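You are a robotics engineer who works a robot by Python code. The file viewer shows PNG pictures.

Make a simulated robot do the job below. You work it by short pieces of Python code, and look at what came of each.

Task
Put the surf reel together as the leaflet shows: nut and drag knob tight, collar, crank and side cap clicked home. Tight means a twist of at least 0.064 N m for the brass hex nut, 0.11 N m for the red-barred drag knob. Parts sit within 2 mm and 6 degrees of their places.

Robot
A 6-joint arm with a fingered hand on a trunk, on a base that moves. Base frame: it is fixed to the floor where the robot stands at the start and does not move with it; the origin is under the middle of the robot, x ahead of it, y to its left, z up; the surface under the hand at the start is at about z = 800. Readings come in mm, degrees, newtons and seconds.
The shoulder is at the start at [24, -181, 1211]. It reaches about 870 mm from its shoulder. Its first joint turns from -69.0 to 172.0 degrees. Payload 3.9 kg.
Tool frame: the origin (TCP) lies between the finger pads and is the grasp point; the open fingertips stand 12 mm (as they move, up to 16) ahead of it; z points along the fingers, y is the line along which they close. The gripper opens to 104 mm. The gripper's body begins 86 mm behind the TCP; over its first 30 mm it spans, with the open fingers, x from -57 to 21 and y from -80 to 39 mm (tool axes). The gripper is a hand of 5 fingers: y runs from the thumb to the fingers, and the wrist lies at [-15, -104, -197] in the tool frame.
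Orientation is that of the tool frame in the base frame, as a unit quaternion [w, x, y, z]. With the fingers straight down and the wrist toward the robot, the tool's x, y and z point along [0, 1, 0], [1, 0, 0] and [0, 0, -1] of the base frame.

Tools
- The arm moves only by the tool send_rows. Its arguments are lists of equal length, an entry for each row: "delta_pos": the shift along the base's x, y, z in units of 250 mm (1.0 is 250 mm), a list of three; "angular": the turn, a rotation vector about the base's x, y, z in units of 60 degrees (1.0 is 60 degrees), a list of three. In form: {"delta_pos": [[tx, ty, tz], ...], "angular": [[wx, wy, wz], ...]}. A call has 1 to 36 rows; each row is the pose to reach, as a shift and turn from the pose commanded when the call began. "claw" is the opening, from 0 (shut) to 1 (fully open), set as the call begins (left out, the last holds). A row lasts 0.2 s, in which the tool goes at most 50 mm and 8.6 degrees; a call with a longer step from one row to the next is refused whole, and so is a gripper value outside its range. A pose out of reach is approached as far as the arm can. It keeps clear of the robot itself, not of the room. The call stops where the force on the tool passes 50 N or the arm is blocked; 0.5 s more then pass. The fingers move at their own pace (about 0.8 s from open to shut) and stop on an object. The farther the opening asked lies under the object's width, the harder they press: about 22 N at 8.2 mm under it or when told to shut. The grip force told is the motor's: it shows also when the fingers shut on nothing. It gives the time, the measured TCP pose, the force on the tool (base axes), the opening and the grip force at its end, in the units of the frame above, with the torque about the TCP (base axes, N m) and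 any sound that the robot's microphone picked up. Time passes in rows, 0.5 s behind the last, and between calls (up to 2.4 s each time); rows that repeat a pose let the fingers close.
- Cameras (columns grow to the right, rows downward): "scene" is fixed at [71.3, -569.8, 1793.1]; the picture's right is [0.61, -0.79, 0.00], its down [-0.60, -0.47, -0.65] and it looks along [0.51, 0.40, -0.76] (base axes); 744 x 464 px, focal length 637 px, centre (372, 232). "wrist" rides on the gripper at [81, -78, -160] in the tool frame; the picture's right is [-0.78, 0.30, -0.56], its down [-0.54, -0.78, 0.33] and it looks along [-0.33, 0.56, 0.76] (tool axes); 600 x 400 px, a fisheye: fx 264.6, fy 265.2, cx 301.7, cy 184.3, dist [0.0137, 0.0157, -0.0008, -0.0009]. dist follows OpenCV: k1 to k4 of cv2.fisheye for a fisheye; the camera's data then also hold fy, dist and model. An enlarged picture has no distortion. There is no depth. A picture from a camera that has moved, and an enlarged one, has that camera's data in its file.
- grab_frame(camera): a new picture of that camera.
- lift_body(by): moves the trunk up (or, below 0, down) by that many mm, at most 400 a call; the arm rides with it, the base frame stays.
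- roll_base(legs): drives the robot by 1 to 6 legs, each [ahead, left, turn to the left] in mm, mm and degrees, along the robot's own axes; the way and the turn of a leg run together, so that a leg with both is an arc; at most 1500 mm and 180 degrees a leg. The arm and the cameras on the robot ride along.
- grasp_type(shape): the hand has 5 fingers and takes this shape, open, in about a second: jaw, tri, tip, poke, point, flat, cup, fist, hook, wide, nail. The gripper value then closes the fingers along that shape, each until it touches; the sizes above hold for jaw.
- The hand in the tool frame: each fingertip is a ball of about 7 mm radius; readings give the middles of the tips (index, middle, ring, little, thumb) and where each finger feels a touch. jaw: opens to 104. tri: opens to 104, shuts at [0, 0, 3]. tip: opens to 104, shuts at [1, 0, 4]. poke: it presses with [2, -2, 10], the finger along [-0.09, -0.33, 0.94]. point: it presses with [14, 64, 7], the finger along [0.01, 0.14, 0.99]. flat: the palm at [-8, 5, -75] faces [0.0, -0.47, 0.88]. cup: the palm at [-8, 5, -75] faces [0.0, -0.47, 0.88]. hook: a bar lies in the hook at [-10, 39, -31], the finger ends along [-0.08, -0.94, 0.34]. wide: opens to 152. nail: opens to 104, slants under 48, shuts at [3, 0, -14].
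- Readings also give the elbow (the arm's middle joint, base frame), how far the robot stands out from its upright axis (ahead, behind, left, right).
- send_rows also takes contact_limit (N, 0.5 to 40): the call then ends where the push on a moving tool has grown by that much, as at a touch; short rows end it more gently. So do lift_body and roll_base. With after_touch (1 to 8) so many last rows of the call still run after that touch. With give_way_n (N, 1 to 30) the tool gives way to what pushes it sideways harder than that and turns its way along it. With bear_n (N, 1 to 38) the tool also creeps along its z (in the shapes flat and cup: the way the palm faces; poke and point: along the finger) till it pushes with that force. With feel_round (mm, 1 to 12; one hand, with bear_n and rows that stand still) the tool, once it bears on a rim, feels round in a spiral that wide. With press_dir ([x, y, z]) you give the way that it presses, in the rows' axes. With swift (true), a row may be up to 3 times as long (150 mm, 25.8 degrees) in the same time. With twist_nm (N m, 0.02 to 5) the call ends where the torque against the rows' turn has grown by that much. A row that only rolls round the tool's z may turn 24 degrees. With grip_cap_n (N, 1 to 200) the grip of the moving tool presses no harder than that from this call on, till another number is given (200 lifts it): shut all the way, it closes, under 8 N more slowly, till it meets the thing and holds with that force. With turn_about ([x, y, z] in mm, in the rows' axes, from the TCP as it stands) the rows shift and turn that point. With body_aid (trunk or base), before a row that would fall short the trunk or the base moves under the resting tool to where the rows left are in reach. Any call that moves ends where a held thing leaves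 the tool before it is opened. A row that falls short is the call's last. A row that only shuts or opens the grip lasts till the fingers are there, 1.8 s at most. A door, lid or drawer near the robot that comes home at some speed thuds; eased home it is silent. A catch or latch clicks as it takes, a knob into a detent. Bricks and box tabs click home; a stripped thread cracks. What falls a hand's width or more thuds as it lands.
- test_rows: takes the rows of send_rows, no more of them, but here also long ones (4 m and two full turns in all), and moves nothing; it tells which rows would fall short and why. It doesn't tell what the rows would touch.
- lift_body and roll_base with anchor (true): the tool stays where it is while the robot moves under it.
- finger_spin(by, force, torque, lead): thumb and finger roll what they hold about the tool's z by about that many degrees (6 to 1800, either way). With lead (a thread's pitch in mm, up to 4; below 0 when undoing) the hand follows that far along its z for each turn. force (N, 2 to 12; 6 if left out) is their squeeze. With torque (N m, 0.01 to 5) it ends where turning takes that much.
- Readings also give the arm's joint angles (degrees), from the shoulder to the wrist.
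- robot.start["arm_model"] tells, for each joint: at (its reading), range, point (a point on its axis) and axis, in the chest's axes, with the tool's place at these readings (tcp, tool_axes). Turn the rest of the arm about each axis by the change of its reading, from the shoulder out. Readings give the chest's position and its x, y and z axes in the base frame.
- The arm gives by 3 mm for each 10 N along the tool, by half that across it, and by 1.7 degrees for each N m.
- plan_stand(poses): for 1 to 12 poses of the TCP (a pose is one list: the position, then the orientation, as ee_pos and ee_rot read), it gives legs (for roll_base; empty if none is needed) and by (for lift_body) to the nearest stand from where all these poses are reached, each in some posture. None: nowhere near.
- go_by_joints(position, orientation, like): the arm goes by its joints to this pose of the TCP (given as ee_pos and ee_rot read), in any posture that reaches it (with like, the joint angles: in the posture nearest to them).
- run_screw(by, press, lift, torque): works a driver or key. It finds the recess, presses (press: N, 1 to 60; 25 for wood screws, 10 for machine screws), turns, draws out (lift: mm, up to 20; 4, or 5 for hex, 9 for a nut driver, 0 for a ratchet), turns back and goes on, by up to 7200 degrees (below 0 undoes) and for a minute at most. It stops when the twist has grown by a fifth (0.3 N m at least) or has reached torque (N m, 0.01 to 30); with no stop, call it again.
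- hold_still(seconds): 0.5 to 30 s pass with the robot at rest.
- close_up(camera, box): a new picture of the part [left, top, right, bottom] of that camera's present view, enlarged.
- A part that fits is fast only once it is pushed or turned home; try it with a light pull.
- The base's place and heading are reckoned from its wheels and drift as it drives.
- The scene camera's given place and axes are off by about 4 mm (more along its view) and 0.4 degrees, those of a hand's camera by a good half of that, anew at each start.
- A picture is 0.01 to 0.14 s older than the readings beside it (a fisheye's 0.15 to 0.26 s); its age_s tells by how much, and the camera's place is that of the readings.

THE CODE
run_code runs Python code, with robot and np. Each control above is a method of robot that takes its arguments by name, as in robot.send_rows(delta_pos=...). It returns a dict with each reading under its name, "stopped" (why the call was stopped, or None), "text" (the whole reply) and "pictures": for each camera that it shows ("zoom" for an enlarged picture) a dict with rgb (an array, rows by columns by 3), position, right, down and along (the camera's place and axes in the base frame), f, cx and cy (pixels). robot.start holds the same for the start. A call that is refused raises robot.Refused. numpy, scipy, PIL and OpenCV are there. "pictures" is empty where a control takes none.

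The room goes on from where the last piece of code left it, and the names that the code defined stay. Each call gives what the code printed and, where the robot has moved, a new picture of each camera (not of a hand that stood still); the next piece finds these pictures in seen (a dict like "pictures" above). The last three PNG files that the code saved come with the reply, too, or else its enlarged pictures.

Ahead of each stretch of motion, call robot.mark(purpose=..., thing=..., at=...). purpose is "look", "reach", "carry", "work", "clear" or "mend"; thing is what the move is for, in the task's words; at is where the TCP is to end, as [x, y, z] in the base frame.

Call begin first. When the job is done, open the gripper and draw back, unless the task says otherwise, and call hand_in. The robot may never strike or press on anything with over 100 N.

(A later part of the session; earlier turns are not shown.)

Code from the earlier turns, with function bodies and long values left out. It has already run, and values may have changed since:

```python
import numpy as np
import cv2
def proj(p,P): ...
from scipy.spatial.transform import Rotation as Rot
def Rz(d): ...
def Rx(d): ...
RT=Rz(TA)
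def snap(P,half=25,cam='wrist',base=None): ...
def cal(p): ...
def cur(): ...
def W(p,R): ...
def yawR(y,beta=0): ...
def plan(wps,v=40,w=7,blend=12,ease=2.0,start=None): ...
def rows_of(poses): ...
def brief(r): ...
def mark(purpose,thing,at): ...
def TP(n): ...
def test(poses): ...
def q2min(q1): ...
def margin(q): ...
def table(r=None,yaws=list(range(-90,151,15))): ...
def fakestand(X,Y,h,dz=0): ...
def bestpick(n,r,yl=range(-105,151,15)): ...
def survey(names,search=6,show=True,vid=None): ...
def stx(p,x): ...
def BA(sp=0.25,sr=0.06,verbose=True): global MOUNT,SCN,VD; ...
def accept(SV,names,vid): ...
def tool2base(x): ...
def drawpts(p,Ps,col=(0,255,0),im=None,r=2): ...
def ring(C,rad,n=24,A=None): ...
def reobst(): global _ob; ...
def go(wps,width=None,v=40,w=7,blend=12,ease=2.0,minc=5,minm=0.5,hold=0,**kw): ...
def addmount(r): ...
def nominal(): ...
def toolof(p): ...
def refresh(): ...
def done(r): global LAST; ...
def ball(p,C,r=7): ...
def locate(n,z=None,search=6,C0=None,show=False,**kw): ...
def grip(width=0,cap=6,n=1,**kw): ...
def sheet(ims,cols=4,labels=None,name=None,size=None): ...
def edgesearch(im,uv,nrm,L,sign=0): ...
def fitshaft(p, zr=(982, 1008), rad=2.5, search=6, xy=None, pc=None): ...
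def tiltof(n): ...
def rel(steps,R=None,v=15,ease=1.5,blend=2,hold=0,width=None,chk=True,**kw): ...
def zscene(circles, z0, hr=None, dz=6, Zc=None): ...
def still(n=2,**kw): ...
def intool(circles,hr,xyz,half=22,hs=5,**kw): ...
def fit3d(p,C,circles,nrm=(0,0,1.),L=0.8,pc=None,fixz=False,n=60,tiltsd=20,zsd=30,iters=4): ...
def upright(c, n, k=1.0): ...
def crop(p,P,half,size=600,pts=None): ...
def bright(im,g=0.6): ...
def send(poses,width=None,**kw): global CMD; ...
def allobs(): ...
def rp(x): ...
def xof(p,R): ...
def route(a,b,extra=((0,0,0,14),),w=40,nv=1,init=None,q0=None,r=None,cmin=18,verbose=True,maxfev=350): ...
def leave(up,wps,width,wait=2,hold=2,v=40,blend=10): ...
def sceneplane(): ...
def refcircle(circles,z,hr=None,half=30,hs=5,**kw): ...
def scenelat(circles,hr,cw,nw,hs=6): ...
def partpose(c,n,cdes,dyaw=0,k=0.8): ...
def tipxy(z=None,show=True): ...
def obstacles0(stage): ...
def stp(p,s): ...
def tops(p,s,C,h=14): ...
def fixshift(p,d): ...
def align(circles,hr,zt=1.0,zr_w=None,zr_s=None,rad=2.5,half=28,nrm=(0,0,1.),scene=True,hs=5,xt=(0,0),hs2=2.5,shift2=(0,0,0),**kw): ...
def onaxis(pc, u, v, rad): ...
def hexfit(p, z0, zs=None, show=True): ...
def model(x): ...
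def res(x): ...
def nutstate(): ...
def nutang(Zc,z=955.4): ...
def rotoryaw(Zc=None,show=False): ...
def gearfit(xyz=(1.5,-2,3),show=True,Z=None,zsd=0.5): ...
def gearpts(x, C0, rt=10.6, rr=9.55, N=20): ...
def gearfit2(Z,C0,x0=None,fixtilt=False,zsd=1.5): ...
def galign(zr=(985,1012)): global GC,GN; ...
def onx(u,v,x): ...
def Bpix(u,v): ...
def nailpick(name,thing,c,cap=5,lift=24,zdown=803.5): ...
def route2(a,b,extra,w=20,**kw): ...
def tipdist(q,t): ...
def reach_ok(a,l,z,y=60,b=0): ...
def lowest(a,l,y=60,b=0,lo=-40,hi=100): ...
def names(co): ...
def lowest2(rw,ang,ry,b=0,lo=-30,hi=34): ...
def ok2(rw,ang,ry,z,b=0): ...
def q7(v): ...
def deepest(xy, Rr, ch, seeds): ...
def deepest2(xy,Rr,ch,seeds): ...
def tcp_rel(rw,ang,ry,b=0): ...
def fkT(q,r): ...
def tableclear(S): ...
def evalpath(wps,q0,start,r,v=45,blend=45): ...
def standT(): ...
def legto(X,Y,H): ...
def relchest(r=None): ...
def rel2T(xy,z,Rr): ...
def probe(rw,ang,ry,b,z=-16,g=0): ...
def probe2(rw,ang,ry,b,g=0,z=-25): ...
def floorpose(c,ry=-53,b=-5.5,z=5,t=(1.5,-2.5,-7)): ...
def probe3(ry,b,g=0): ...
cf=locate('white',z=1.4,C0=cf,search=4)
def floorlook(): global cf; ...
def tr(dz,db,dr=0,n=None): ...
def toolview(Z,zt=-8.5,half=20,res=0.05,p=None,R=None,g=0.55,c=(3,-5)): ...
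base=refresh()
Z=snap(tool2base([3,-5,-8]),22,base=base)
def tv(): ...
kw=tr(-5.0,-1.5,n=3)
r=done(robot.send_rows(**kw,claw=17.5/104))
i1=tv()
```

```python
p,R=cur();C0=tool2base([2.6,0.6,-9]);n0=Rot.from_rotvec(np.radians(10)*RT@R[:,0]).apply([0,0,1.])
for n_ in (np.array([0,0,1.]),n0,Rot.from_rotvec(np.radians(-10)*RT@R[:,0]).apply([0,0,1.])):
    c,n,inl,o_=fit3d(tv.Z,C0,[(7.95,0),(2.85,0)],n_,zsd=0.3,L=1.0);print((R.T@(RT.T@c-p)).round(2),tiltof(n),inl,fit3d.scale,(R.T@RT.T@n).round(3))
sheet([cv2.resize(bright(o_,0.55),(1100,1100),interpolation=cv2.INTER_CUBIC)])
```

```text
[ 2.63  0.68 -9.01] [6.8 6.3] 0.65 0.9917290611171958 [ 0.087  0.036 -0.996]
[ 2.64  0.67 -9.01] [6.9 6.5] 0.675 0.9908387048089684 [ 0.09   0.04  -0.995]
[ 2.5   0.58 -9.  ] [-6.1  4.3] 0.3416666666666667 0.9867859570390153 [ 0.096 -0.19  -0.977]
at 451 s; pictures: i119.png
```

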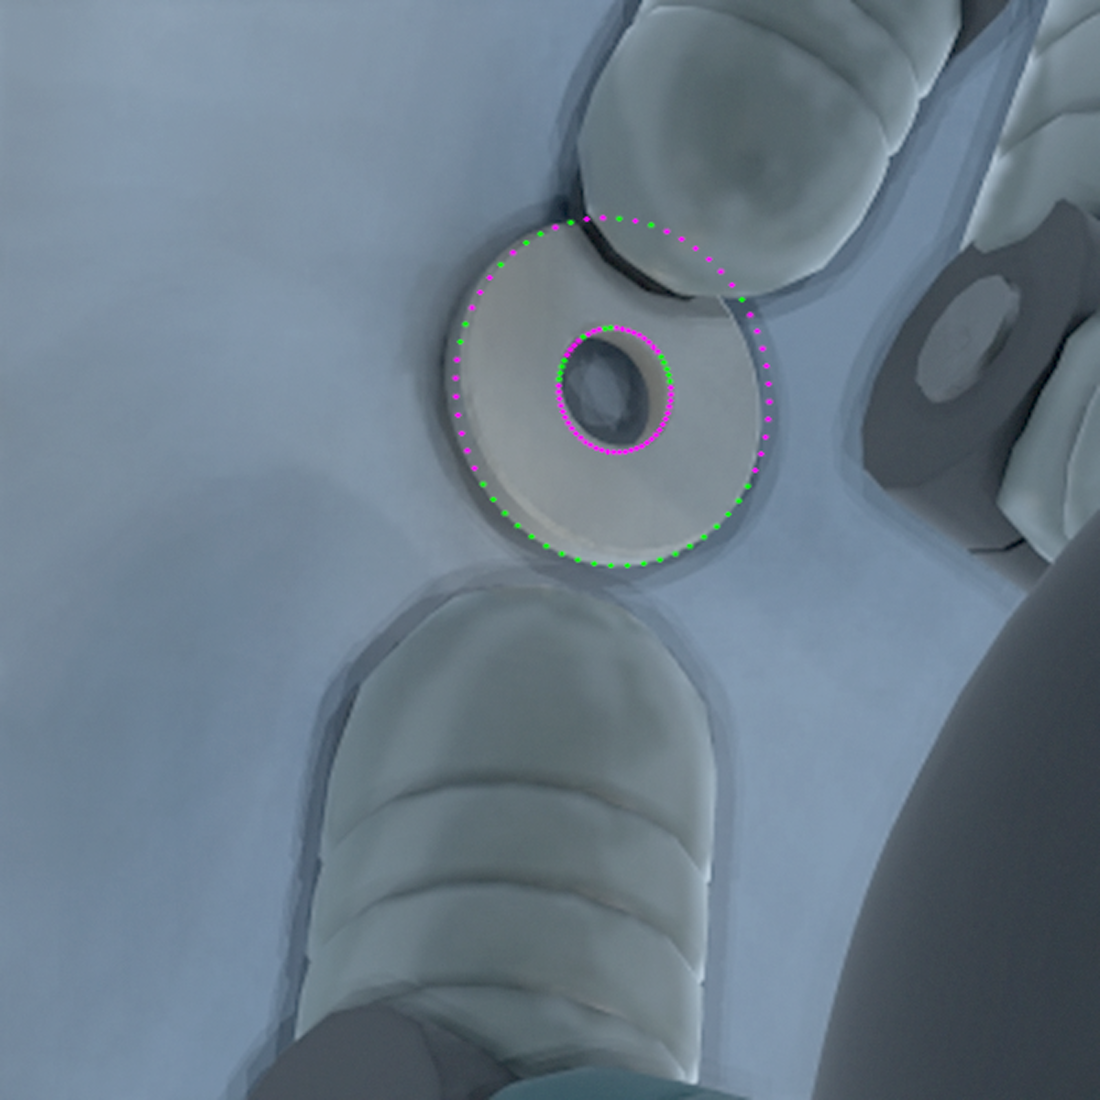

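```python
kw=tr(-4.5,0,n=2)
r=done(robot.send_rows(**kw))
r=still(2,claw=27/104)
i1=tv()
r=still(6,bear_n=2.5,press_dir=[0,0,-1]);i2=tv()
sheet([i1,i2],2)
```

```text
t 451.5 stop: None | T [471.9 159.6  -0.9] yaw 11.2 tilt [-5.8 -1.2] F [-1.1  1.1  1.9] M [0.0, -0.04, 0.0] w 17.3 g 0.0 idx [  2.3  20.2 -11. ] thb [  2.7 -16.6 -14.8]
    touch : [[5.3, 15.9, -2.9], None, None, None, None]
    joints allow a turn about the tool's z of : [30.0, -10.0]
t 452.3 stop: None | T [473.6 159.   -1.6] yaw 11.2 tilt [-5.8 -1.2] F [-0.3 -0.2  0. ] M [0.0, -0.02, 0.02] w 26.5 g 0.1 idx [  1.9  20.7 -12.1] thb [  2.  -22.8 -14.6]
    mean force : [-0.17, -0.15, 0.12]
    joints allow a turn about the tool's z of : [30.0, -10.0]
t 453.7 stop: None | T [473.5 160.5  -5.3] yaw 11.2 tilt [-5.8 -1.2] F [0.2 0.5 0.5] M [0.01, -0.03, 0.01] w 26.7 g 0.0 idx [  2.1  19.6 -13.7] thb [  2.  -22.8 -14.6]
    mean force : [0.0, -0.12, 0.9]
    touch : [[4.9, 25.0, -7.1], None, None, None, None]
    joints allow a turn about the tool's z of : [20.0, -10.0]
at 454 s; pictures: scene, wrist, i120.png
```

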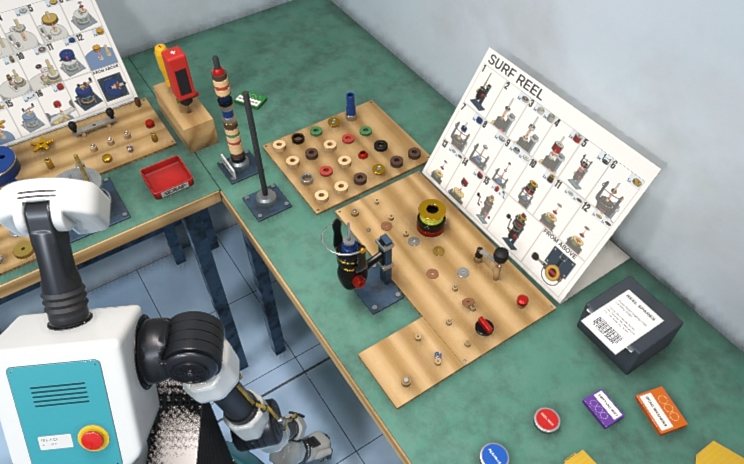

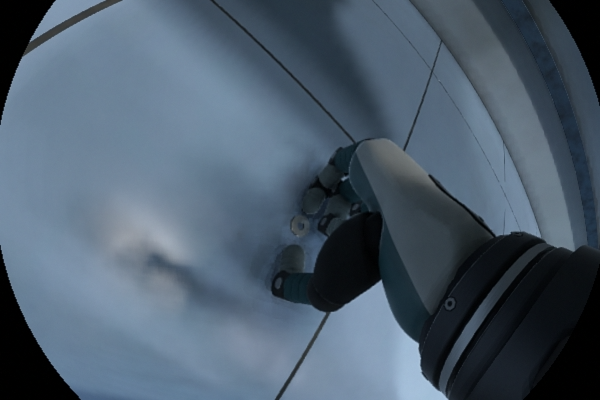

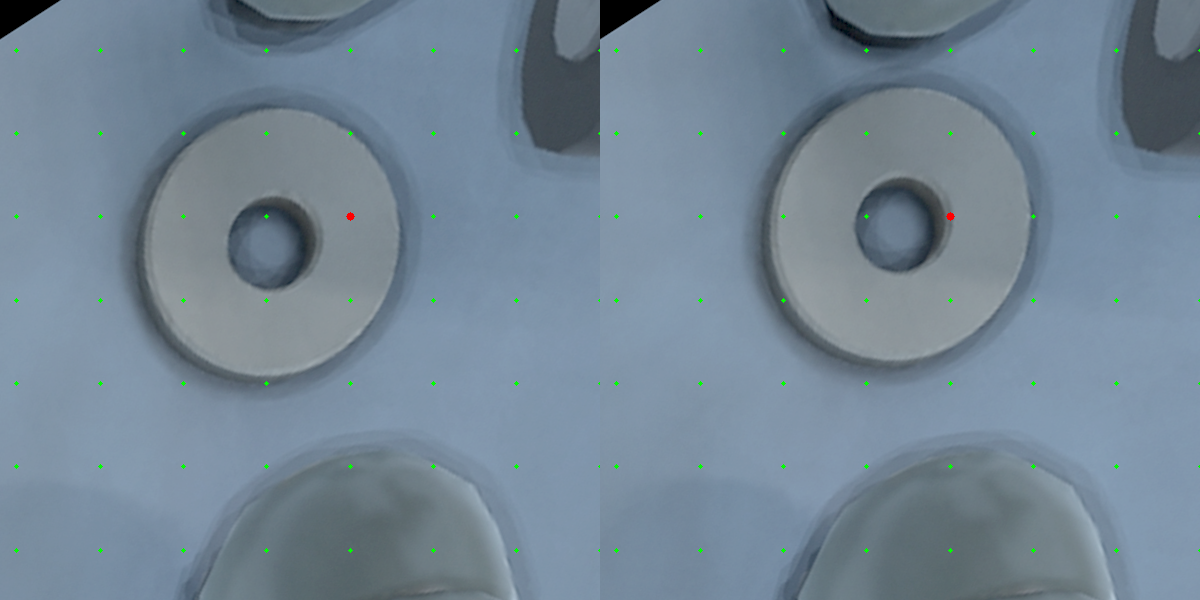

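```python
r=still(4,claw=17/104,bear_n=2.5,press_dir=[0,0,-1]);i1=tv()
p,R=cur();ax=RT@R[:,0]
kw=tr(5.0,0.9,n=7);print(robot.test_rows(**kw)['text'].split('\n')[0])
r=done(robot.send_rows(**kw,contact_limit=22));print(r['fingertips'],r['joint angles']);i2=tv()
sheet([i1,i2],2)
```

```text
t 455.4 stop: None | T [473.8 160.   -5.7] yaw 11.2 tilt [-5.7 -1. ] F [ 1.4 -0.4  6.7] M [-0.04, -0.1, -0.01] w 17.5 g 0.0 idx [  3.3  14.1 -15.5] thb [  1.7 -16.3 -14.6]
    mean force : [1.15, -0.87, 3.58]
    touch : [[4.8, 19.4, -8.1], None, None, None, None]
    out of reach, approached as far as the arm can : row 2 (row 2: the arm would meet the robot's body; short by 0.0 mm and 0.0 degrees)
    joints allow a turn about the tool's z of : [20.0, -10.0]
every row is in reach
t 457.3 stop: None | T [477.1 159.1  -8.1] yaw 11.2 tilt [-5.7 -0.7] F [-2.1 -2.9 24.2] M [0.12, -0.47, -0.05] w 16.4 g 0.0 idx [  2.9  13.3 -15.9] thb [  1.7 -16.3 -14.6]
    touch : [[6.3, 15.9, -9.4], None, None, None, None]
    joints allow a turn about the tool's z of : [10.0, -10.0]
[[2.9, 13.3, -15.9], [-8.3, -4.4, -46.7], [-25.2, -6.7, -55.3], [-35.7, -8.9, -61.9], [1.7, -16.3, -14.6]] [30.1, 9.2, 0.0, 23.5, 101.1, 15.7, -50.2]
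at 457 s; pictures: scene, wrist, i121.png
```

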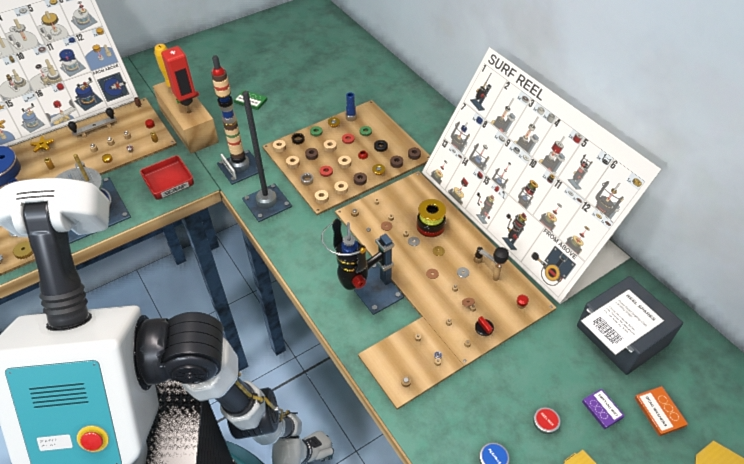

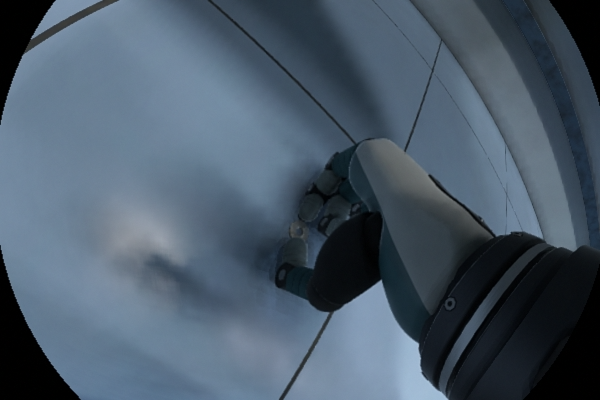

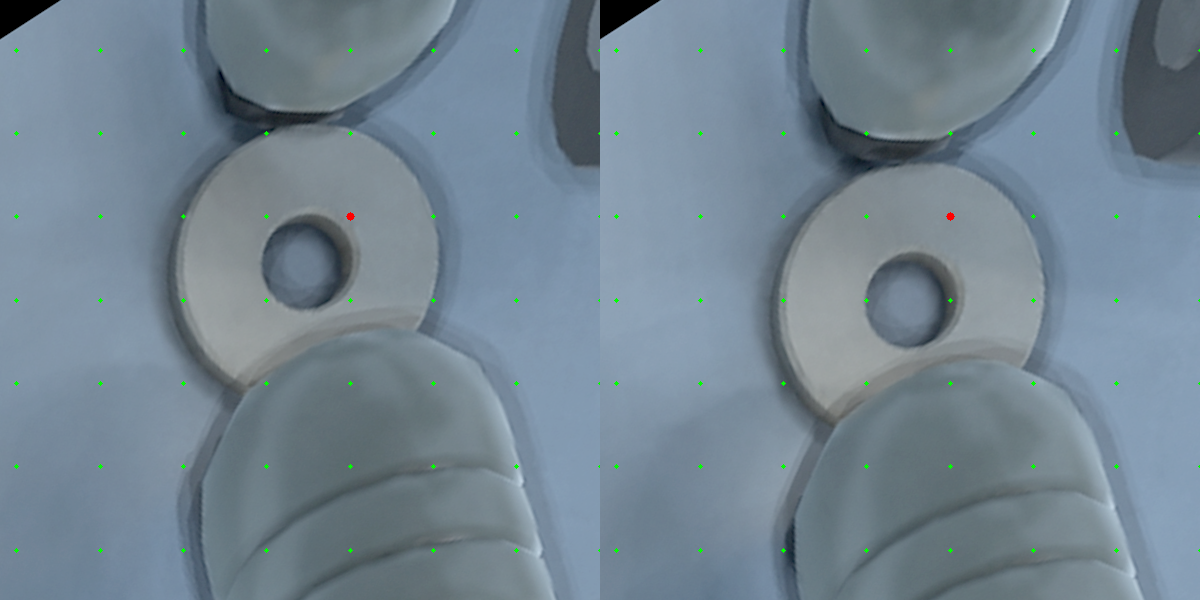

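```python
def tv(zt=-9.0):
    base=refresh();Z=snap(tool2base([3,-5,-8]),22,base=base);tv.Z=Z
    pc=cal(Z);Rc=np.array([pc['right'],pc['down'],pc['along']]).T
    # tool pose of this very picture: the camera is rigid on the tool
    P,R_=toolof(base);bc=cal(base);dp=np.array(pc['position'])-np.array(bc['position'])
    return toolview(Z,zt,half=18,res=0.06,p=RT.T@(P+dp),R=RT.T@R_)
r=still(3,claw=13.6/104,grip_cap_n=200);print(r['fingertips'])
sheet([tv()])
```

```text
t 458.6 stop: None | T [477.5 159.3  -7.7] yaw 11.2 tilt [-5.9 -0.8] F [ 3.3 -2.1 19.3] M [0.11, -0.21, -0.09] w 14.4 g 0.1 idx [  3.4  12.4 -16.4] thb [  1.8 -14.6 -15.3]
    mean force : [0.89, -3.23, 18.62]
    touch : [[5.1, 8.7, -10.3], None, None, None, None]
    joints allow a turn about the tool's z of : [10.0, -10.0]
[[3.4, 12.4, -16.4], [-7.2, -4.6, -47.9], [-25.8, -6.7, -54.9], [-35.7, -8.9, -61.9], [1.8, -14.6, -15.3]]
at 459 s; pictures: scene, wrist, i122.png
```

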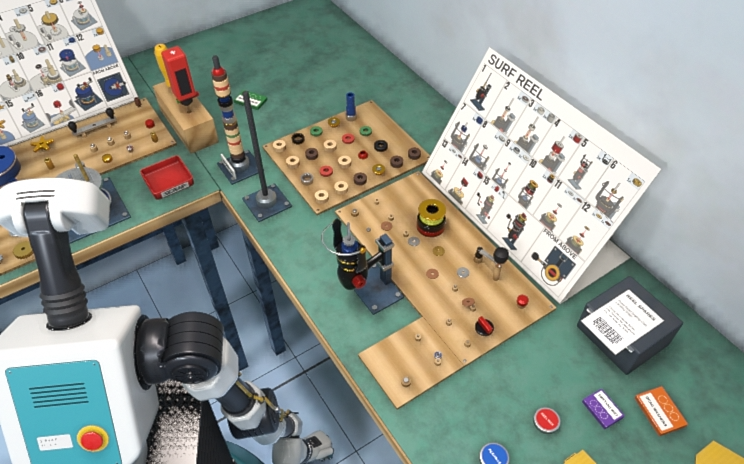

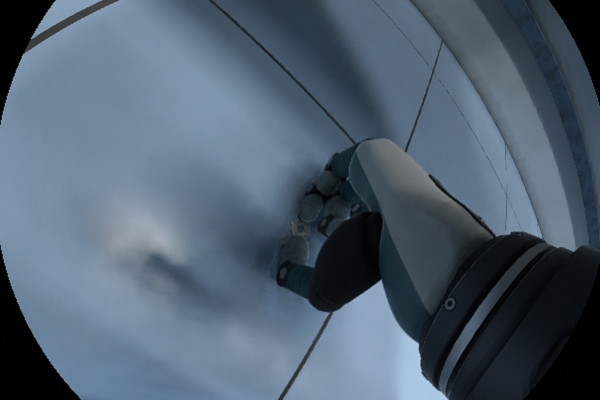

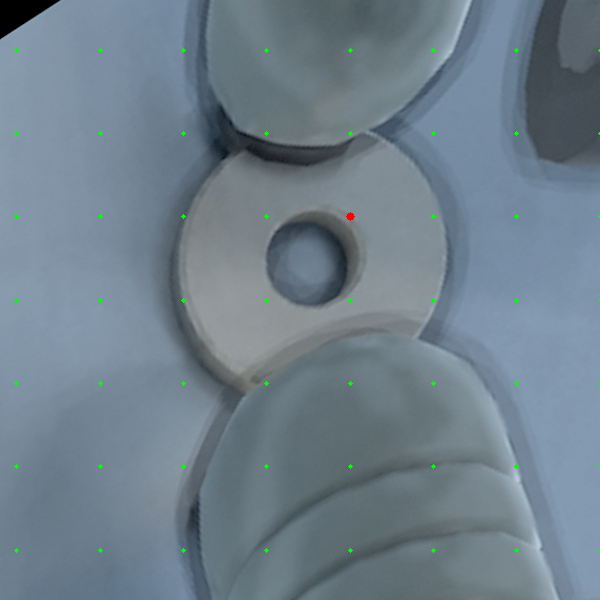

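```python
p,R=cur();ax=RT@R[:,0]
kw=tr(-30,-1.0,dr=0,n=5);kw['delta_pos']=[[0,0,z/250] for z in (2,4,8,18,30)]
r=done(robot.send_rows(**kw))
r=done(robot.roll_base(legs=[[-15.5,20.5,0.]]));print(standT())
r=done(robot.grasp_type(shape='tip'))
cf=locate('white',z=1.4,C0=cf,search=8,show=True);pg,Rg=floorpose(cf,ry=-53,b=0,z=20,t=(1,-2,11))
```

```text
t 460.1 stop: None | T [471.3 161.6  21.9] yaw 11.4 tilt [-5.6 -0.8] F [-0.5  0.2  0.6] M [0.0, 0.02, 0.03] w 17.1 g 0.0 idx [  3.5  15.6 -12. ] thb [  1.8 -14.6 -15.3]
    joints allow a turn about the tool's z of : [70.0, -20.0]
t 461.2 stop: None | T [446.2 157.3  21.8] yaw 11.4 tilt [-5.6 -0.8] F [ 0.5  0.2 -0.1] M [-0.03, 0.02, -0.01] w 15.8 g 0.1 idx [  2.9  14.2 -13.9] thb [  1.8 -14.6 -15.3]
(np.float64(42.18251689588376), np.float64(65.82670634574147), 63.5)
t 462.1 stop: None | T [446.1 157.1  21.6] yaw 11.4 tilt [-5.6 -0.8] F [ 0.7  0.5 -0.9] M [-0.02, 0.01, 0.0] w 94.7 g 0.1 idx [ 0.8 53.8  3.7] thb [  1.1 -57.2   1.1]
white at [474.49 161.46   1.4 ] shift [ 2.17 -4.35  0.  ] r 7.95 inl 0.96
wrist r 340.6 ang -53.1
at 462 s; pictures: scene, wrist, i123.png
```

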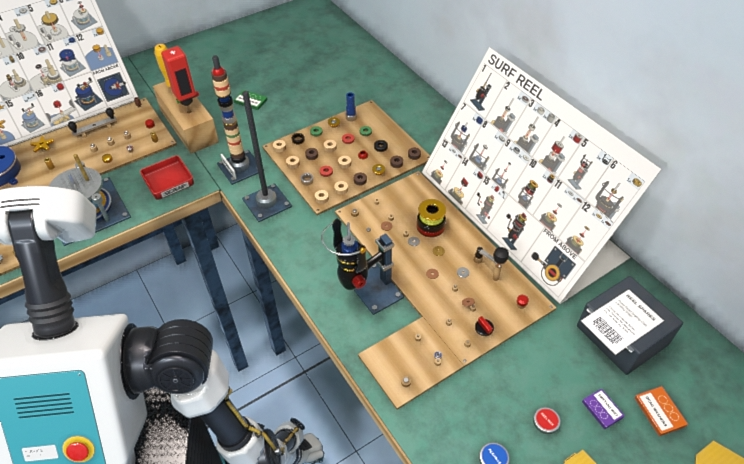

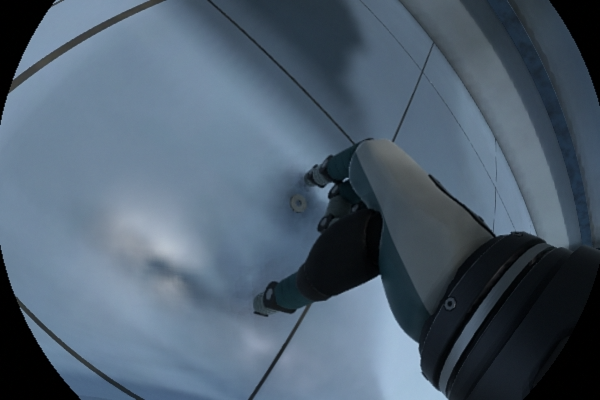

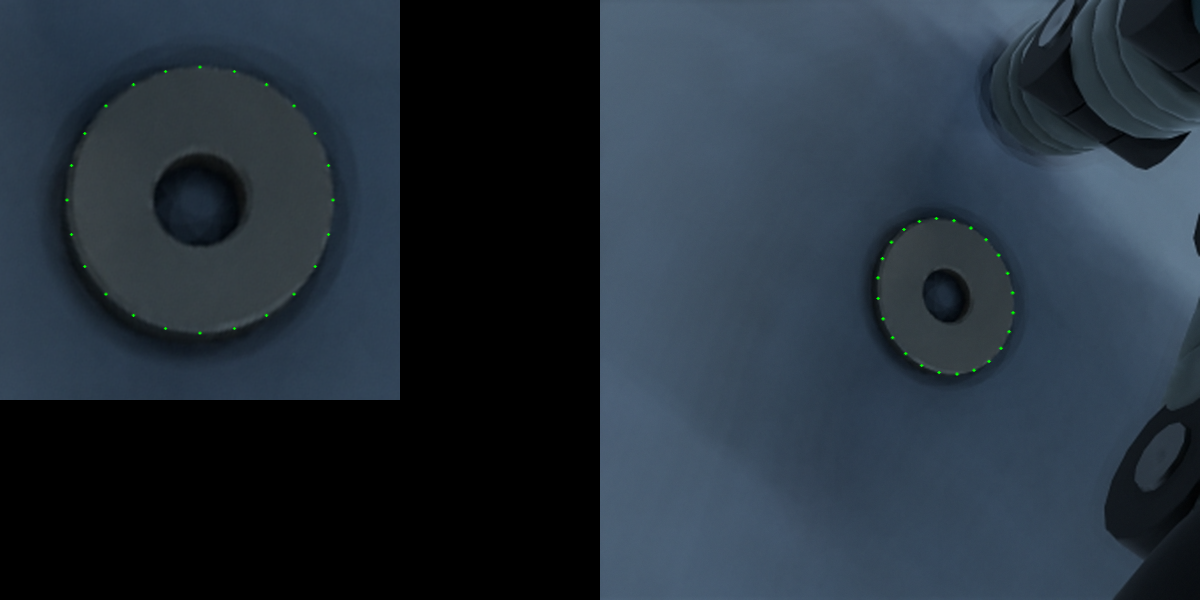

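```python
pg,Rg=floorpose(cf,ry=-53,b=0,z=16,t=(0.7,-4.5,11))
ps=plan([W(pg+[0,0,6],Rg),W(pg,Rg)],v=8,w=2,blend=2);ps+=[ps[-1]]*2;print(test(ps))
r=send(ps,width=12)
def tv(zt=10.8,half=18):
    base=refresh();Z=snap(tool2base([1,-4,zt]),24,base=base);tv.Z=Z
    pc=cal(Z);P,R_=toolof(base);bc=cal(base);dp=np.array(pc['position'])-np.array(bc['position'])
    tv.p=RT.T@(P+dp);tv.R=RT.T@R_
    return toolview(Z,zt,half=half,res=0.06,p=tv.p,R=tv.R,c=(1,-3))
cf=locate('white',z=1.4,C0=cf,search=5);p,R=cur();print((R.T@(cf-p)).round(2))
sheet([tv(14.5),bright(tv.Z['rgb'],0.55)],2)
```

```text
wrist r 343.1 ang -53.1
every row is in reach
t 464.4 stop: None | T [480.5 160.3  14.8] yaw 10.6 tilt [0.2 0. ] F [-0.1 -0.7  0.2] M [0.03, -0.01, 0.0] w 10.2 g 0.1 idx [ 0.8 13.3  3.7] thb [  0.3 -13.5   2.7]
    mean force : [0.28, -0.21, 0.16]
    joints allow a turn about the tool's z of : [40.0, -20.0]
    meas-CMD [ -59.9  248.7 -532.1] meas-target [ 1.4 -1.2 -1.2]
white at [474.96 162.26   1.4 ] shift [0.46 0.81 0.  ] r 7.92 inl 0.79
[ 1.2  -4.8  13.92]
at 464 s; pictures: scene, wrist, i124.png
```

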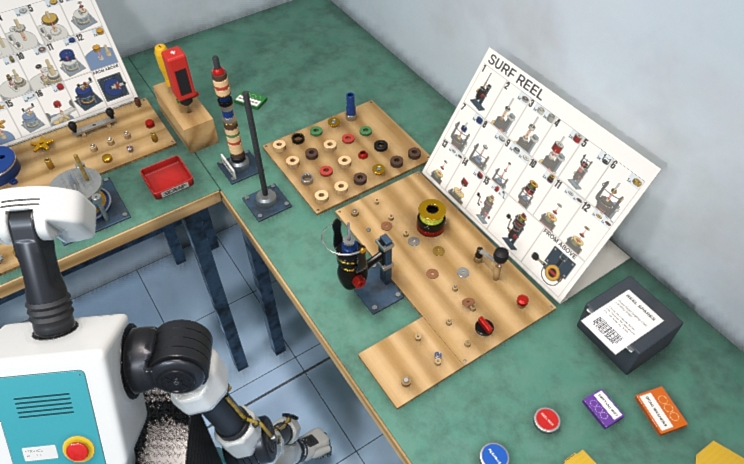

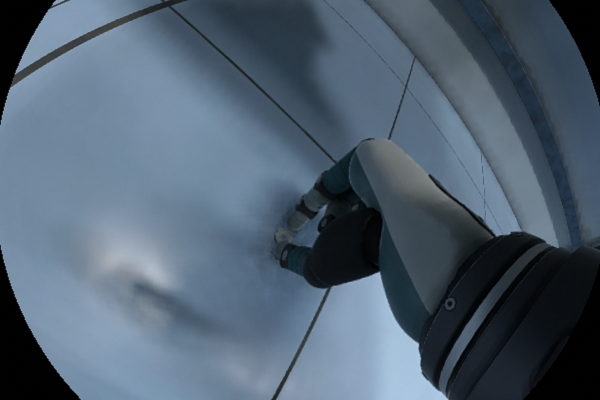

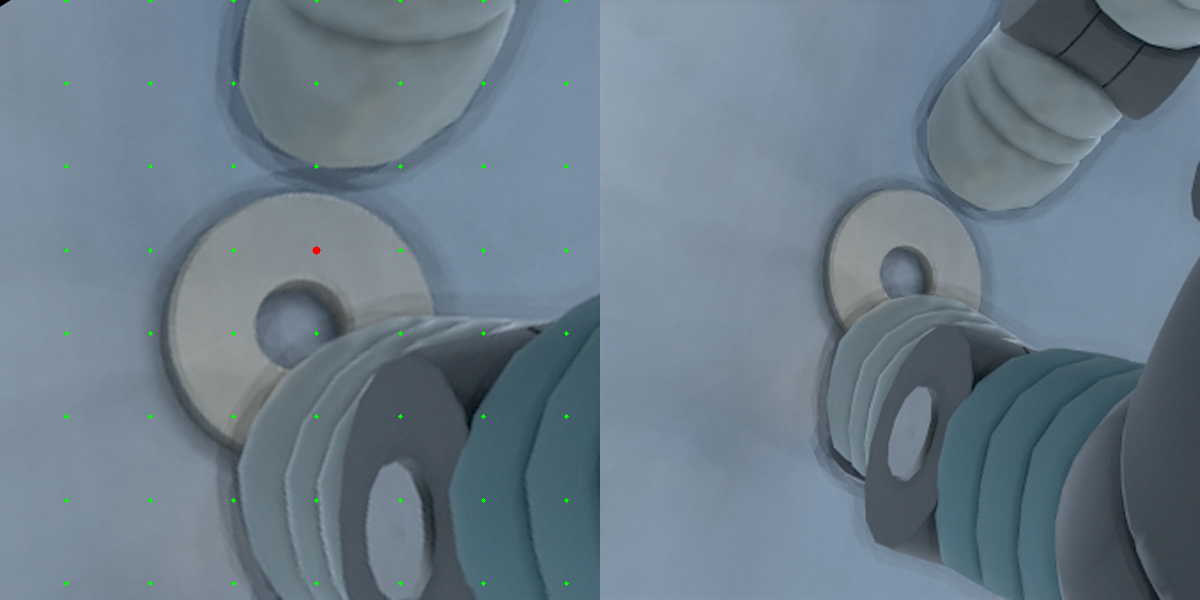

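```python
r=still(6,bear_n=5);i1=tv()
r=still(4,claw=0,grip_cap_n=4,bear_n=5);print(r['fingertips']);i2=tv()
sheet([i1,i2,bright(tv.Z['rgb'],0.55)],3)
```

```text
t 466.1 stop: None | T [479.6 162.2  12.2] yaw 10.6 tilt [0.2 0. ] F [-0.4  0.4 -0.5] M [-0.03, -0.03, 0.01] w 10.4 g 0.0 idx [ 0.8 13.3  3.7] thb [  0.3 -13.5   2.7]
    mean force : [-0.74, -0.52, 4.65]
    joints allow a turn about the tool's z of : [40.0, -20.0]
t 467.6 stop: None | T [480.9 161.1  13.2] yaw 10.7 tilt [0.2 0. ] F [-0.9 -0.1  4.9] M [0.03, 0.03, -0.02] w 0.0 g 3.5 idx [1.9 4.3 4.9] thb [ 0.2 -5.8  3.2]
    mean force : [-0.78, 0.1, 5.74]
    joints allow a turn about the tool's z of : [40.0, -10.0]
[[1.9, 4.3, 4.9], [-9.1, -2.8, -55.0], [-24.8, -6.9, -61.9], [-36.9, -7.1, -68.1], [0.2, -5.8, 3.2]]
at 468 s; pictures: scene, wrist, i125.png
```

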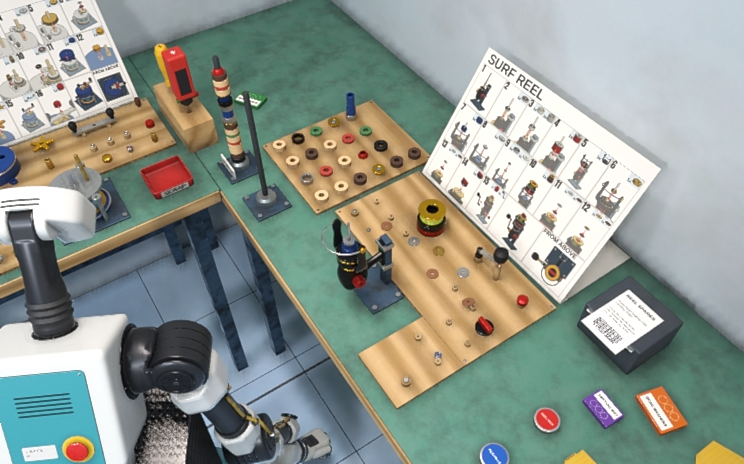

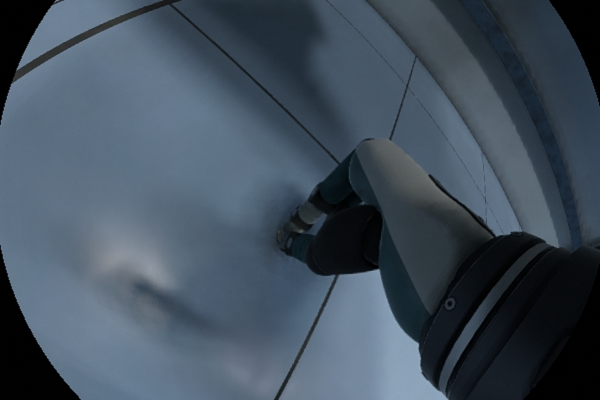

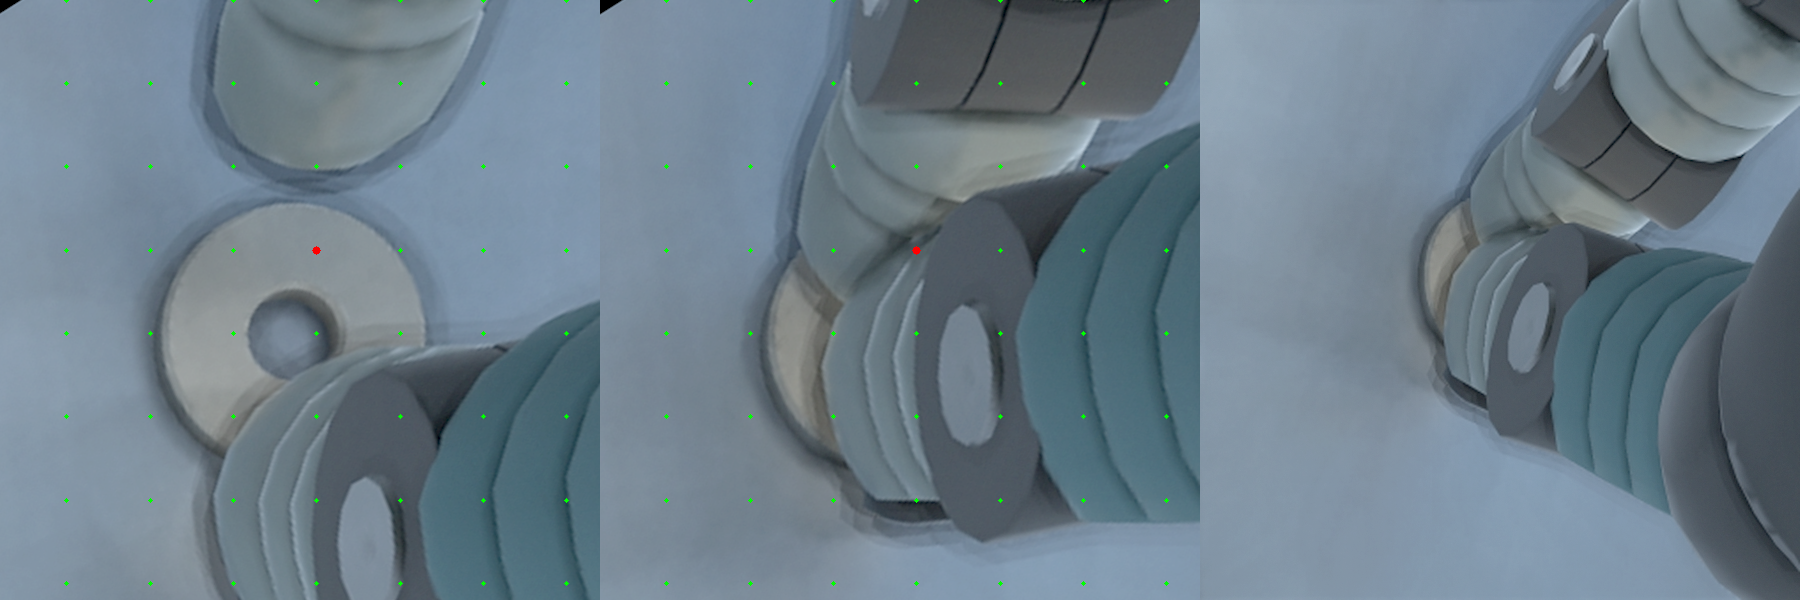

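```python
print(r['text'][:700])
r=done(robot.send_rows(delta_pos=[[0,0,z/250] for z in (1,2,3.5,5,7,7,7)],angular=[[0,0,0]]*7));print(r['fingertips'],r.get('touch'))
i1=tv();sheet([i1,bright(tv.Z['rgb'],0.55)],2)
```

```text
time: 467.6
ee_pos: [507.2, -5.1, 13.2]
ee_rot: [0.001, 0.757, 0.653, 0.001]
force: [-0.9, 0.2, 4.9]
mean force: [-0.78, 0.1, 5.74]
torque: [0.03, 0.03, -0.02]
gripper_width: 0.0
grasp_force: 3.5
shape: tip
fingertips: [[1.9, 4.3, 4.9], [-9.1, -2.8, -55.0], [-24.8, -6.9, -61.9], [-36.9, -7.1, -68.1], [0.2, -5.8, 3.2]]
joint angles: [22.4, 11.4, 0.0, 39.8, 115.0, 21.1, -63.8]
elbow: [318.4, -40.1, 517.1]
joints allow a turn about the tool's z of: [40.0, -10.0]
trunk travel left (down, up): [0.0, 457.0]
robot x, y, heading: [61.3, 48.4, 44.4]
stands out: [335.0, 314.0, 284.0, 408.0]
chest position: [137.5, 124.1, 859.6]
chest axes: [[0.6135, 0.5984, -0.5153], [-0.6973, 0.7168, 0.0023], [0.3707
t 469.5 stop: None | T [479.6 161.3  19.1] yaw 10.6 tilt [0.2 0. ] F [ 0.6  1.5 -0.3] M [0.02, 0.01, 0.02] w 0.0 g 4.2 idx [1.9 4.3 4.9] thb [-1.2 -6.7  4.7]
    mean force : [-0.07, 0.09, 0.18]
    joints allow a turn about the tool's z of : [50.0, -20.0]
[[1.9, 4.3, 4.9], [-8.3, -3.6, -50.6], [-24.0, -7.6, -58.4], [-37.3, -7.8, -64.3], [-1.2, -6.7, 4.7]] None
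at 470 s; pictures: scene, wrist, i126.png
```

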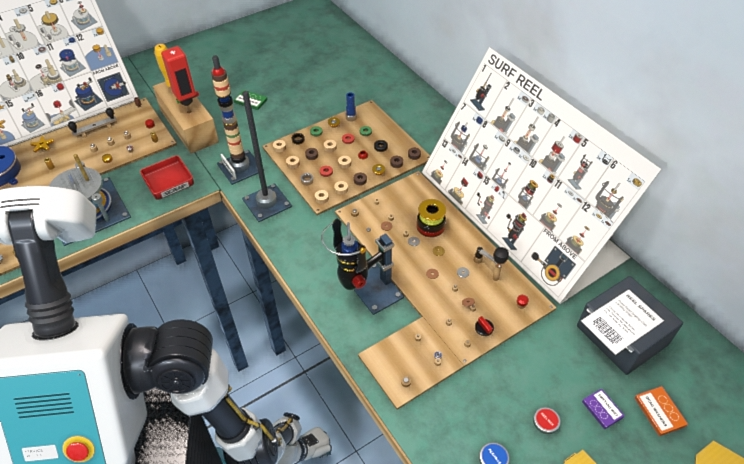

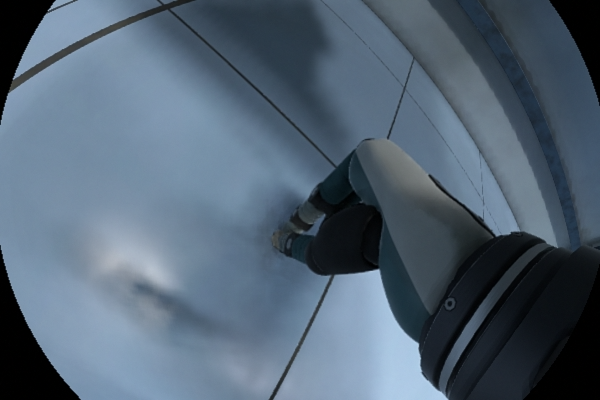

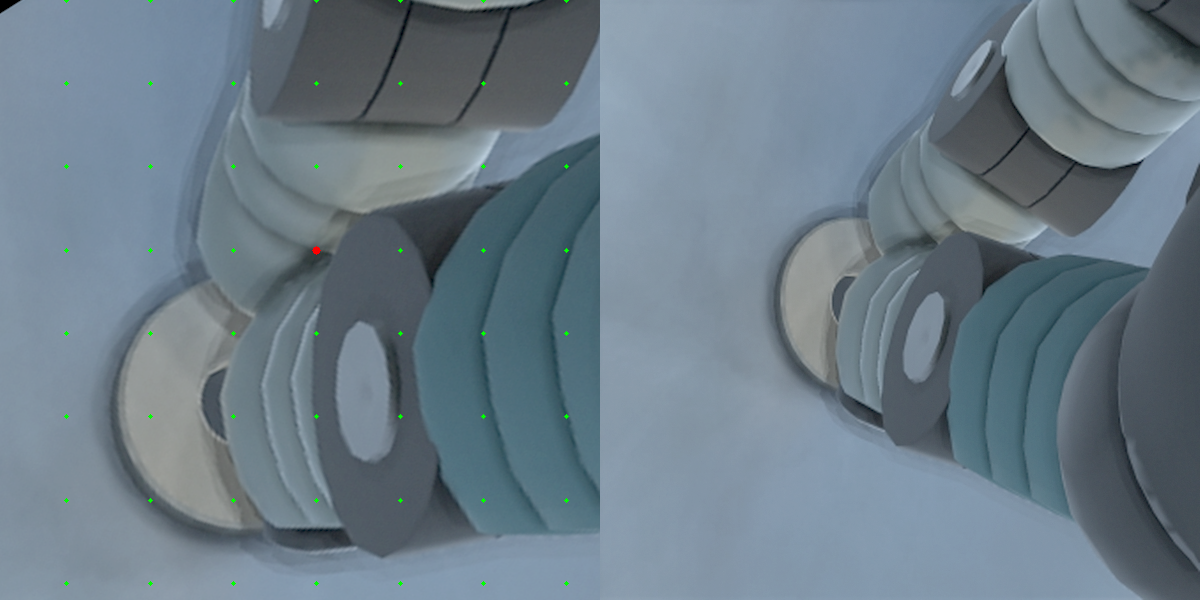

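```python
def floorpose2(c,ry,b,g,t,dz=0):
    X,Y,H=standT();Rt=Rz(H+ry)@Rx(g)@yawR(0,b);p=np.r_[c[:2],0.75]-Rt@np.array(t)+[0,0,dz]
    w=Rz(-H)@(p+Rt@[-15,-104,-197]-[X,Y,0]);print('wrist r %.1f ang %.1f z %.1f'%(np.hypot(*w[:2]),np.degrees(np.arctan2(w[1],w[0])),w[2]),'tool x',Rt[:,0].round(2))
    return p,Rt
for ry in (-53,-48,-43):
    pg,Rg=floorpose2(cf,ry,-1.5,-15,(4.3,-4.5,11.5),-2);print(ry,test(plan([W(pg+[0,0,10],Rg),W(pg,Rg)],v=10,w=4))[:120])
```

```text
wrist r 353.0 ang -44.5 z 207.6 tool x [-0.18  0.95 -0.26]
-53 every row is in reach
wrist r 349.2 ang -45.8 z 207.6 tool x [-0.26  0.93 -0.26]
-48 every row is in reach
wrist r 346.2 ang -47.2 z 207.6 tool x [-0.34  0.9  -0.26]
-43 every row is in reach
at 470 s; pictures: scene, wrist
```

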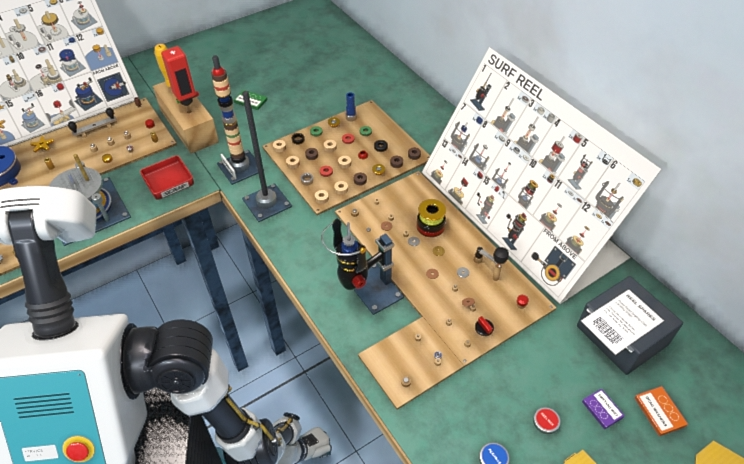

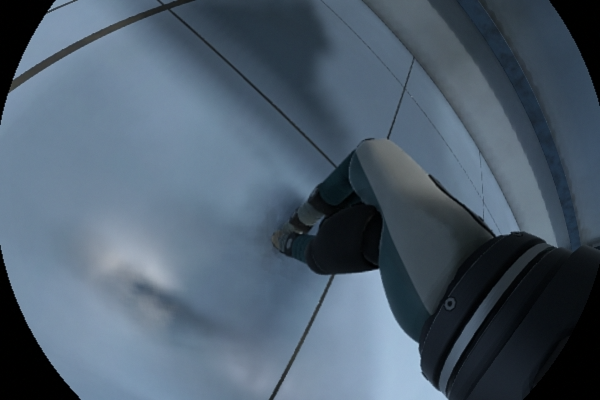

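```python
TT=np.array([4.3,-4.5,11.5])
pg,Rg=floorpose2(cf,-46,-1.5,-15,TT,3.5)
ps=plan([W(pg+[0,0,3],Rg),W(pg,Rg)],v=8,w=4,blend=2);ps+=[ps[-1]]*2;print(test(ps))
r=send(ps,width=10,grip_cap_n=4)
def wtool(search=4):
    global cf
    cf=locate('white',z=1.4,C0=cf,search=search);p,R=cur();t=R.T@(cf-p);d=R.T@[0,0,1.]
    t2=t+d*(10.8-t[2])/d[2];print('tool',t.round(2),'projected vertically onto z=10.8',t2.round(2),'TCP',p.round(1));return t2
t2=wtool();sheet([bright(locate.im,0.6),tv(14),bright(tv.Z['rgb'],0.55)],3)
```

```text
wrist r 347.8 ang -46.4 z 213.1 tool x [-0.29  0.92 -0.26]
every row is in reach
t 472.0 stop: None | T [480.9 162.2  14.5] yaw 17.3 tilt [  3.2 -14.3] F [-0.5  0.2  0.4] M [0.01, -0.03, 0.0] w 11.2 g 0.1 idx [ 0.9 12.   4.3] thb [ -0.3 -12.8   2.6]
    mean force : [0.14, -0.18, 0.05]
    joints allow a turn about the tool's z of : [10.0, -30.0]
    meas-CMD [ -59.7  249.8 -528.6] meas-target [ 1.  -0.4 -1.9]
white at [474.78 160.32   1.4 ] shift [-0.18 -1.94  0.  ] r 7.96 inl 0.71
tool [ 3.31 -5.81 14.4 ] projected vertically onto z=10.8 [ 2.35 -5.9  10.8 ] TCP [480.5 162.6  16. ]
at 472 s; pictures: scene, wrist, i127.png
```

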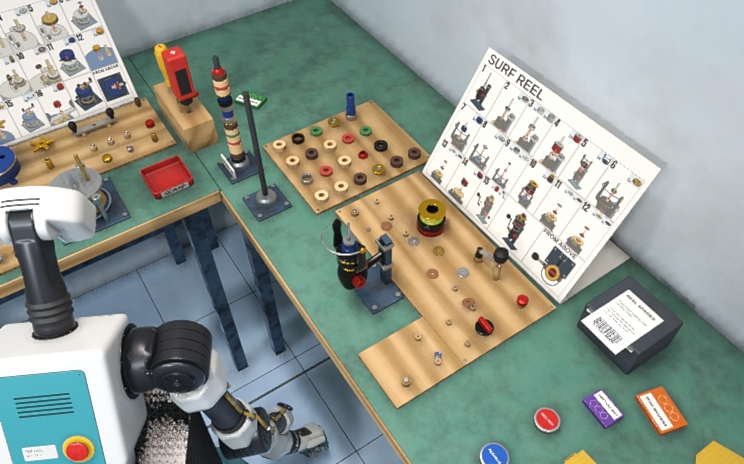

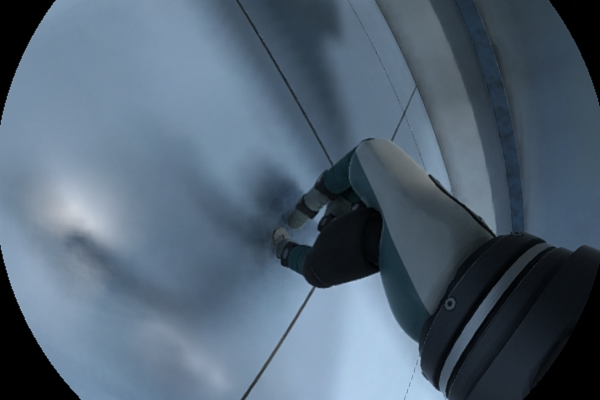

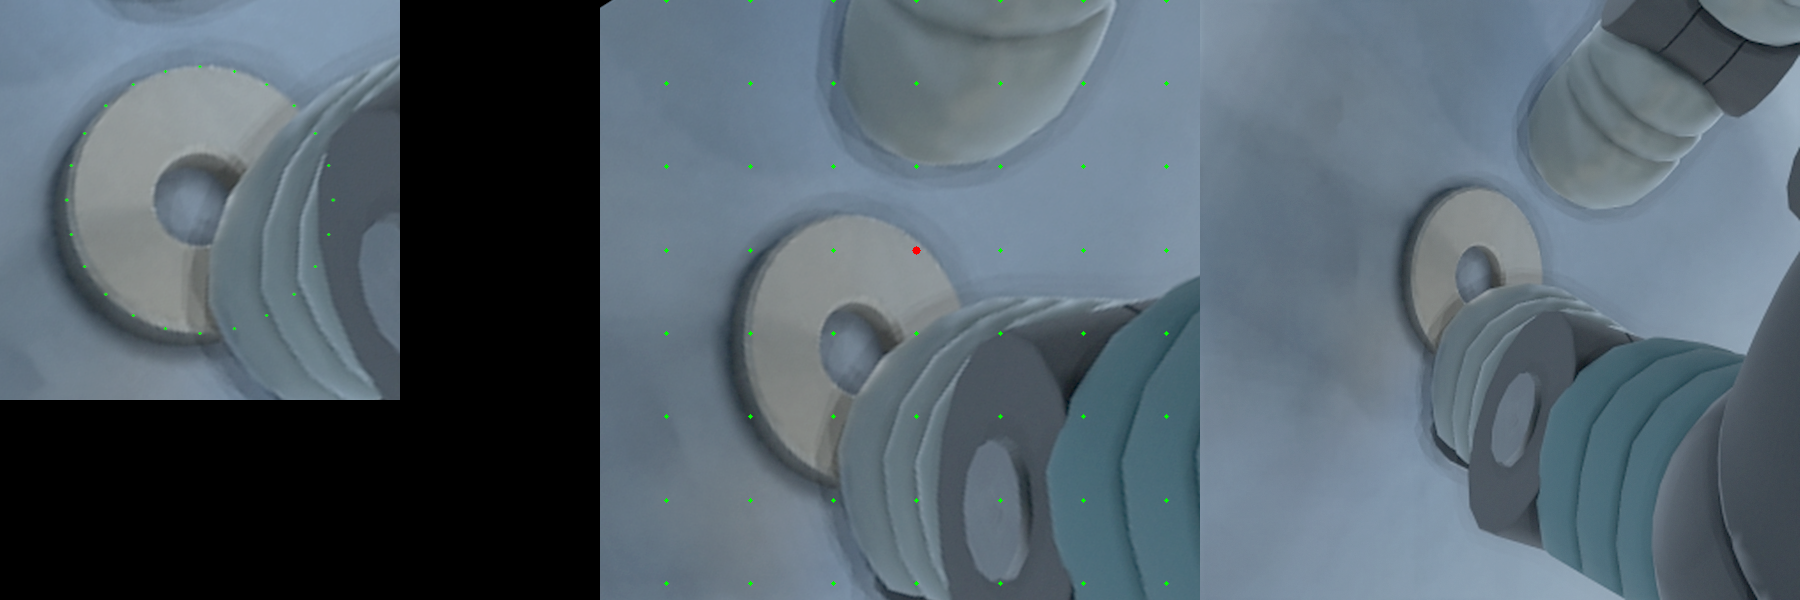

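```python
p,R=cur();d=R@np.array([t2[0]-4.1,t2[1]+4.5,0]);d[2]=0
r=rel([d+[0,0,-0.5],d+[0,0,-2]],v=2,ease=1,blend=0.3,chk=False)
r=still(6,bear_n=5,press_dir=[0,0,-1])
def wray():
    # washer's top centre on the floor plane that the nails stand on
    global cf
    t2=wtool();p,R=cur();pc=cal(locate.p);o=R.T@(RT.T@np.array(pc['position'])-p);t=R.T@(cf-p);n=R.T@[0,0,1.];P0=np.array([4,-4,12.1])+1.4*n
    x=o+(t-o)*((P0-o)@n)/((t-o)@n);print('on the nails plane',x.round(2));return x
x=wray();sheet([bright(locate.im,0.6),bright(locate.p['rgb'],0.55)],2)
```

```text
t 472.8 stop: None | T [480.1 159.5  12.9] yaw 17.3 tilt [  3.2 -14.4] F [0.4 0.3 0.5] M [0.0, 0.02, 0.01] w 11.2 g 0.1 idx [ 0.9 12.   4.3] thb [ -0.3 -12.8   2.6]
    joints allow a turn about the tool's z of : [0.0, -30.0]
    meas-CMD [ -59.7  249.1 -528.2] meas-target [ 0.5 -1.1 -1.1]
t 474.5 stop: None | T [481.2 160.6  13.2] yaw 17.3 tilt [  3.2 -14.6] F [-1.2 -0.4  6.1] M [-0.03, -0.07, 0.0] w 10.7 g 0.0 idx [ 0.4 11.1  3.7] thb [ -0.3 -12.8   2.6]
    mean force : [-0.42, -0.49, 5.55]
    touch : [[3.5, 13.1, 12.6], None, None, None, None]
    joints allow a turn about the tool's z of : [0.0, -30.0]
white at [475.36 160.13   1.4 ] shift [ 0.58 -0.2   0.  ] r 8.00 inl 0.81
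tool [ 5.22 -5.03 12.2 ] projected vertically onto z=10.8 [ 4.85 -5.06 10.8 ] TCP [481.  159.9  14.4]
on the nails plane [ 6.12 -5.94 10.13]
at 475 s; pictures: scene, wrist, i128.png
```

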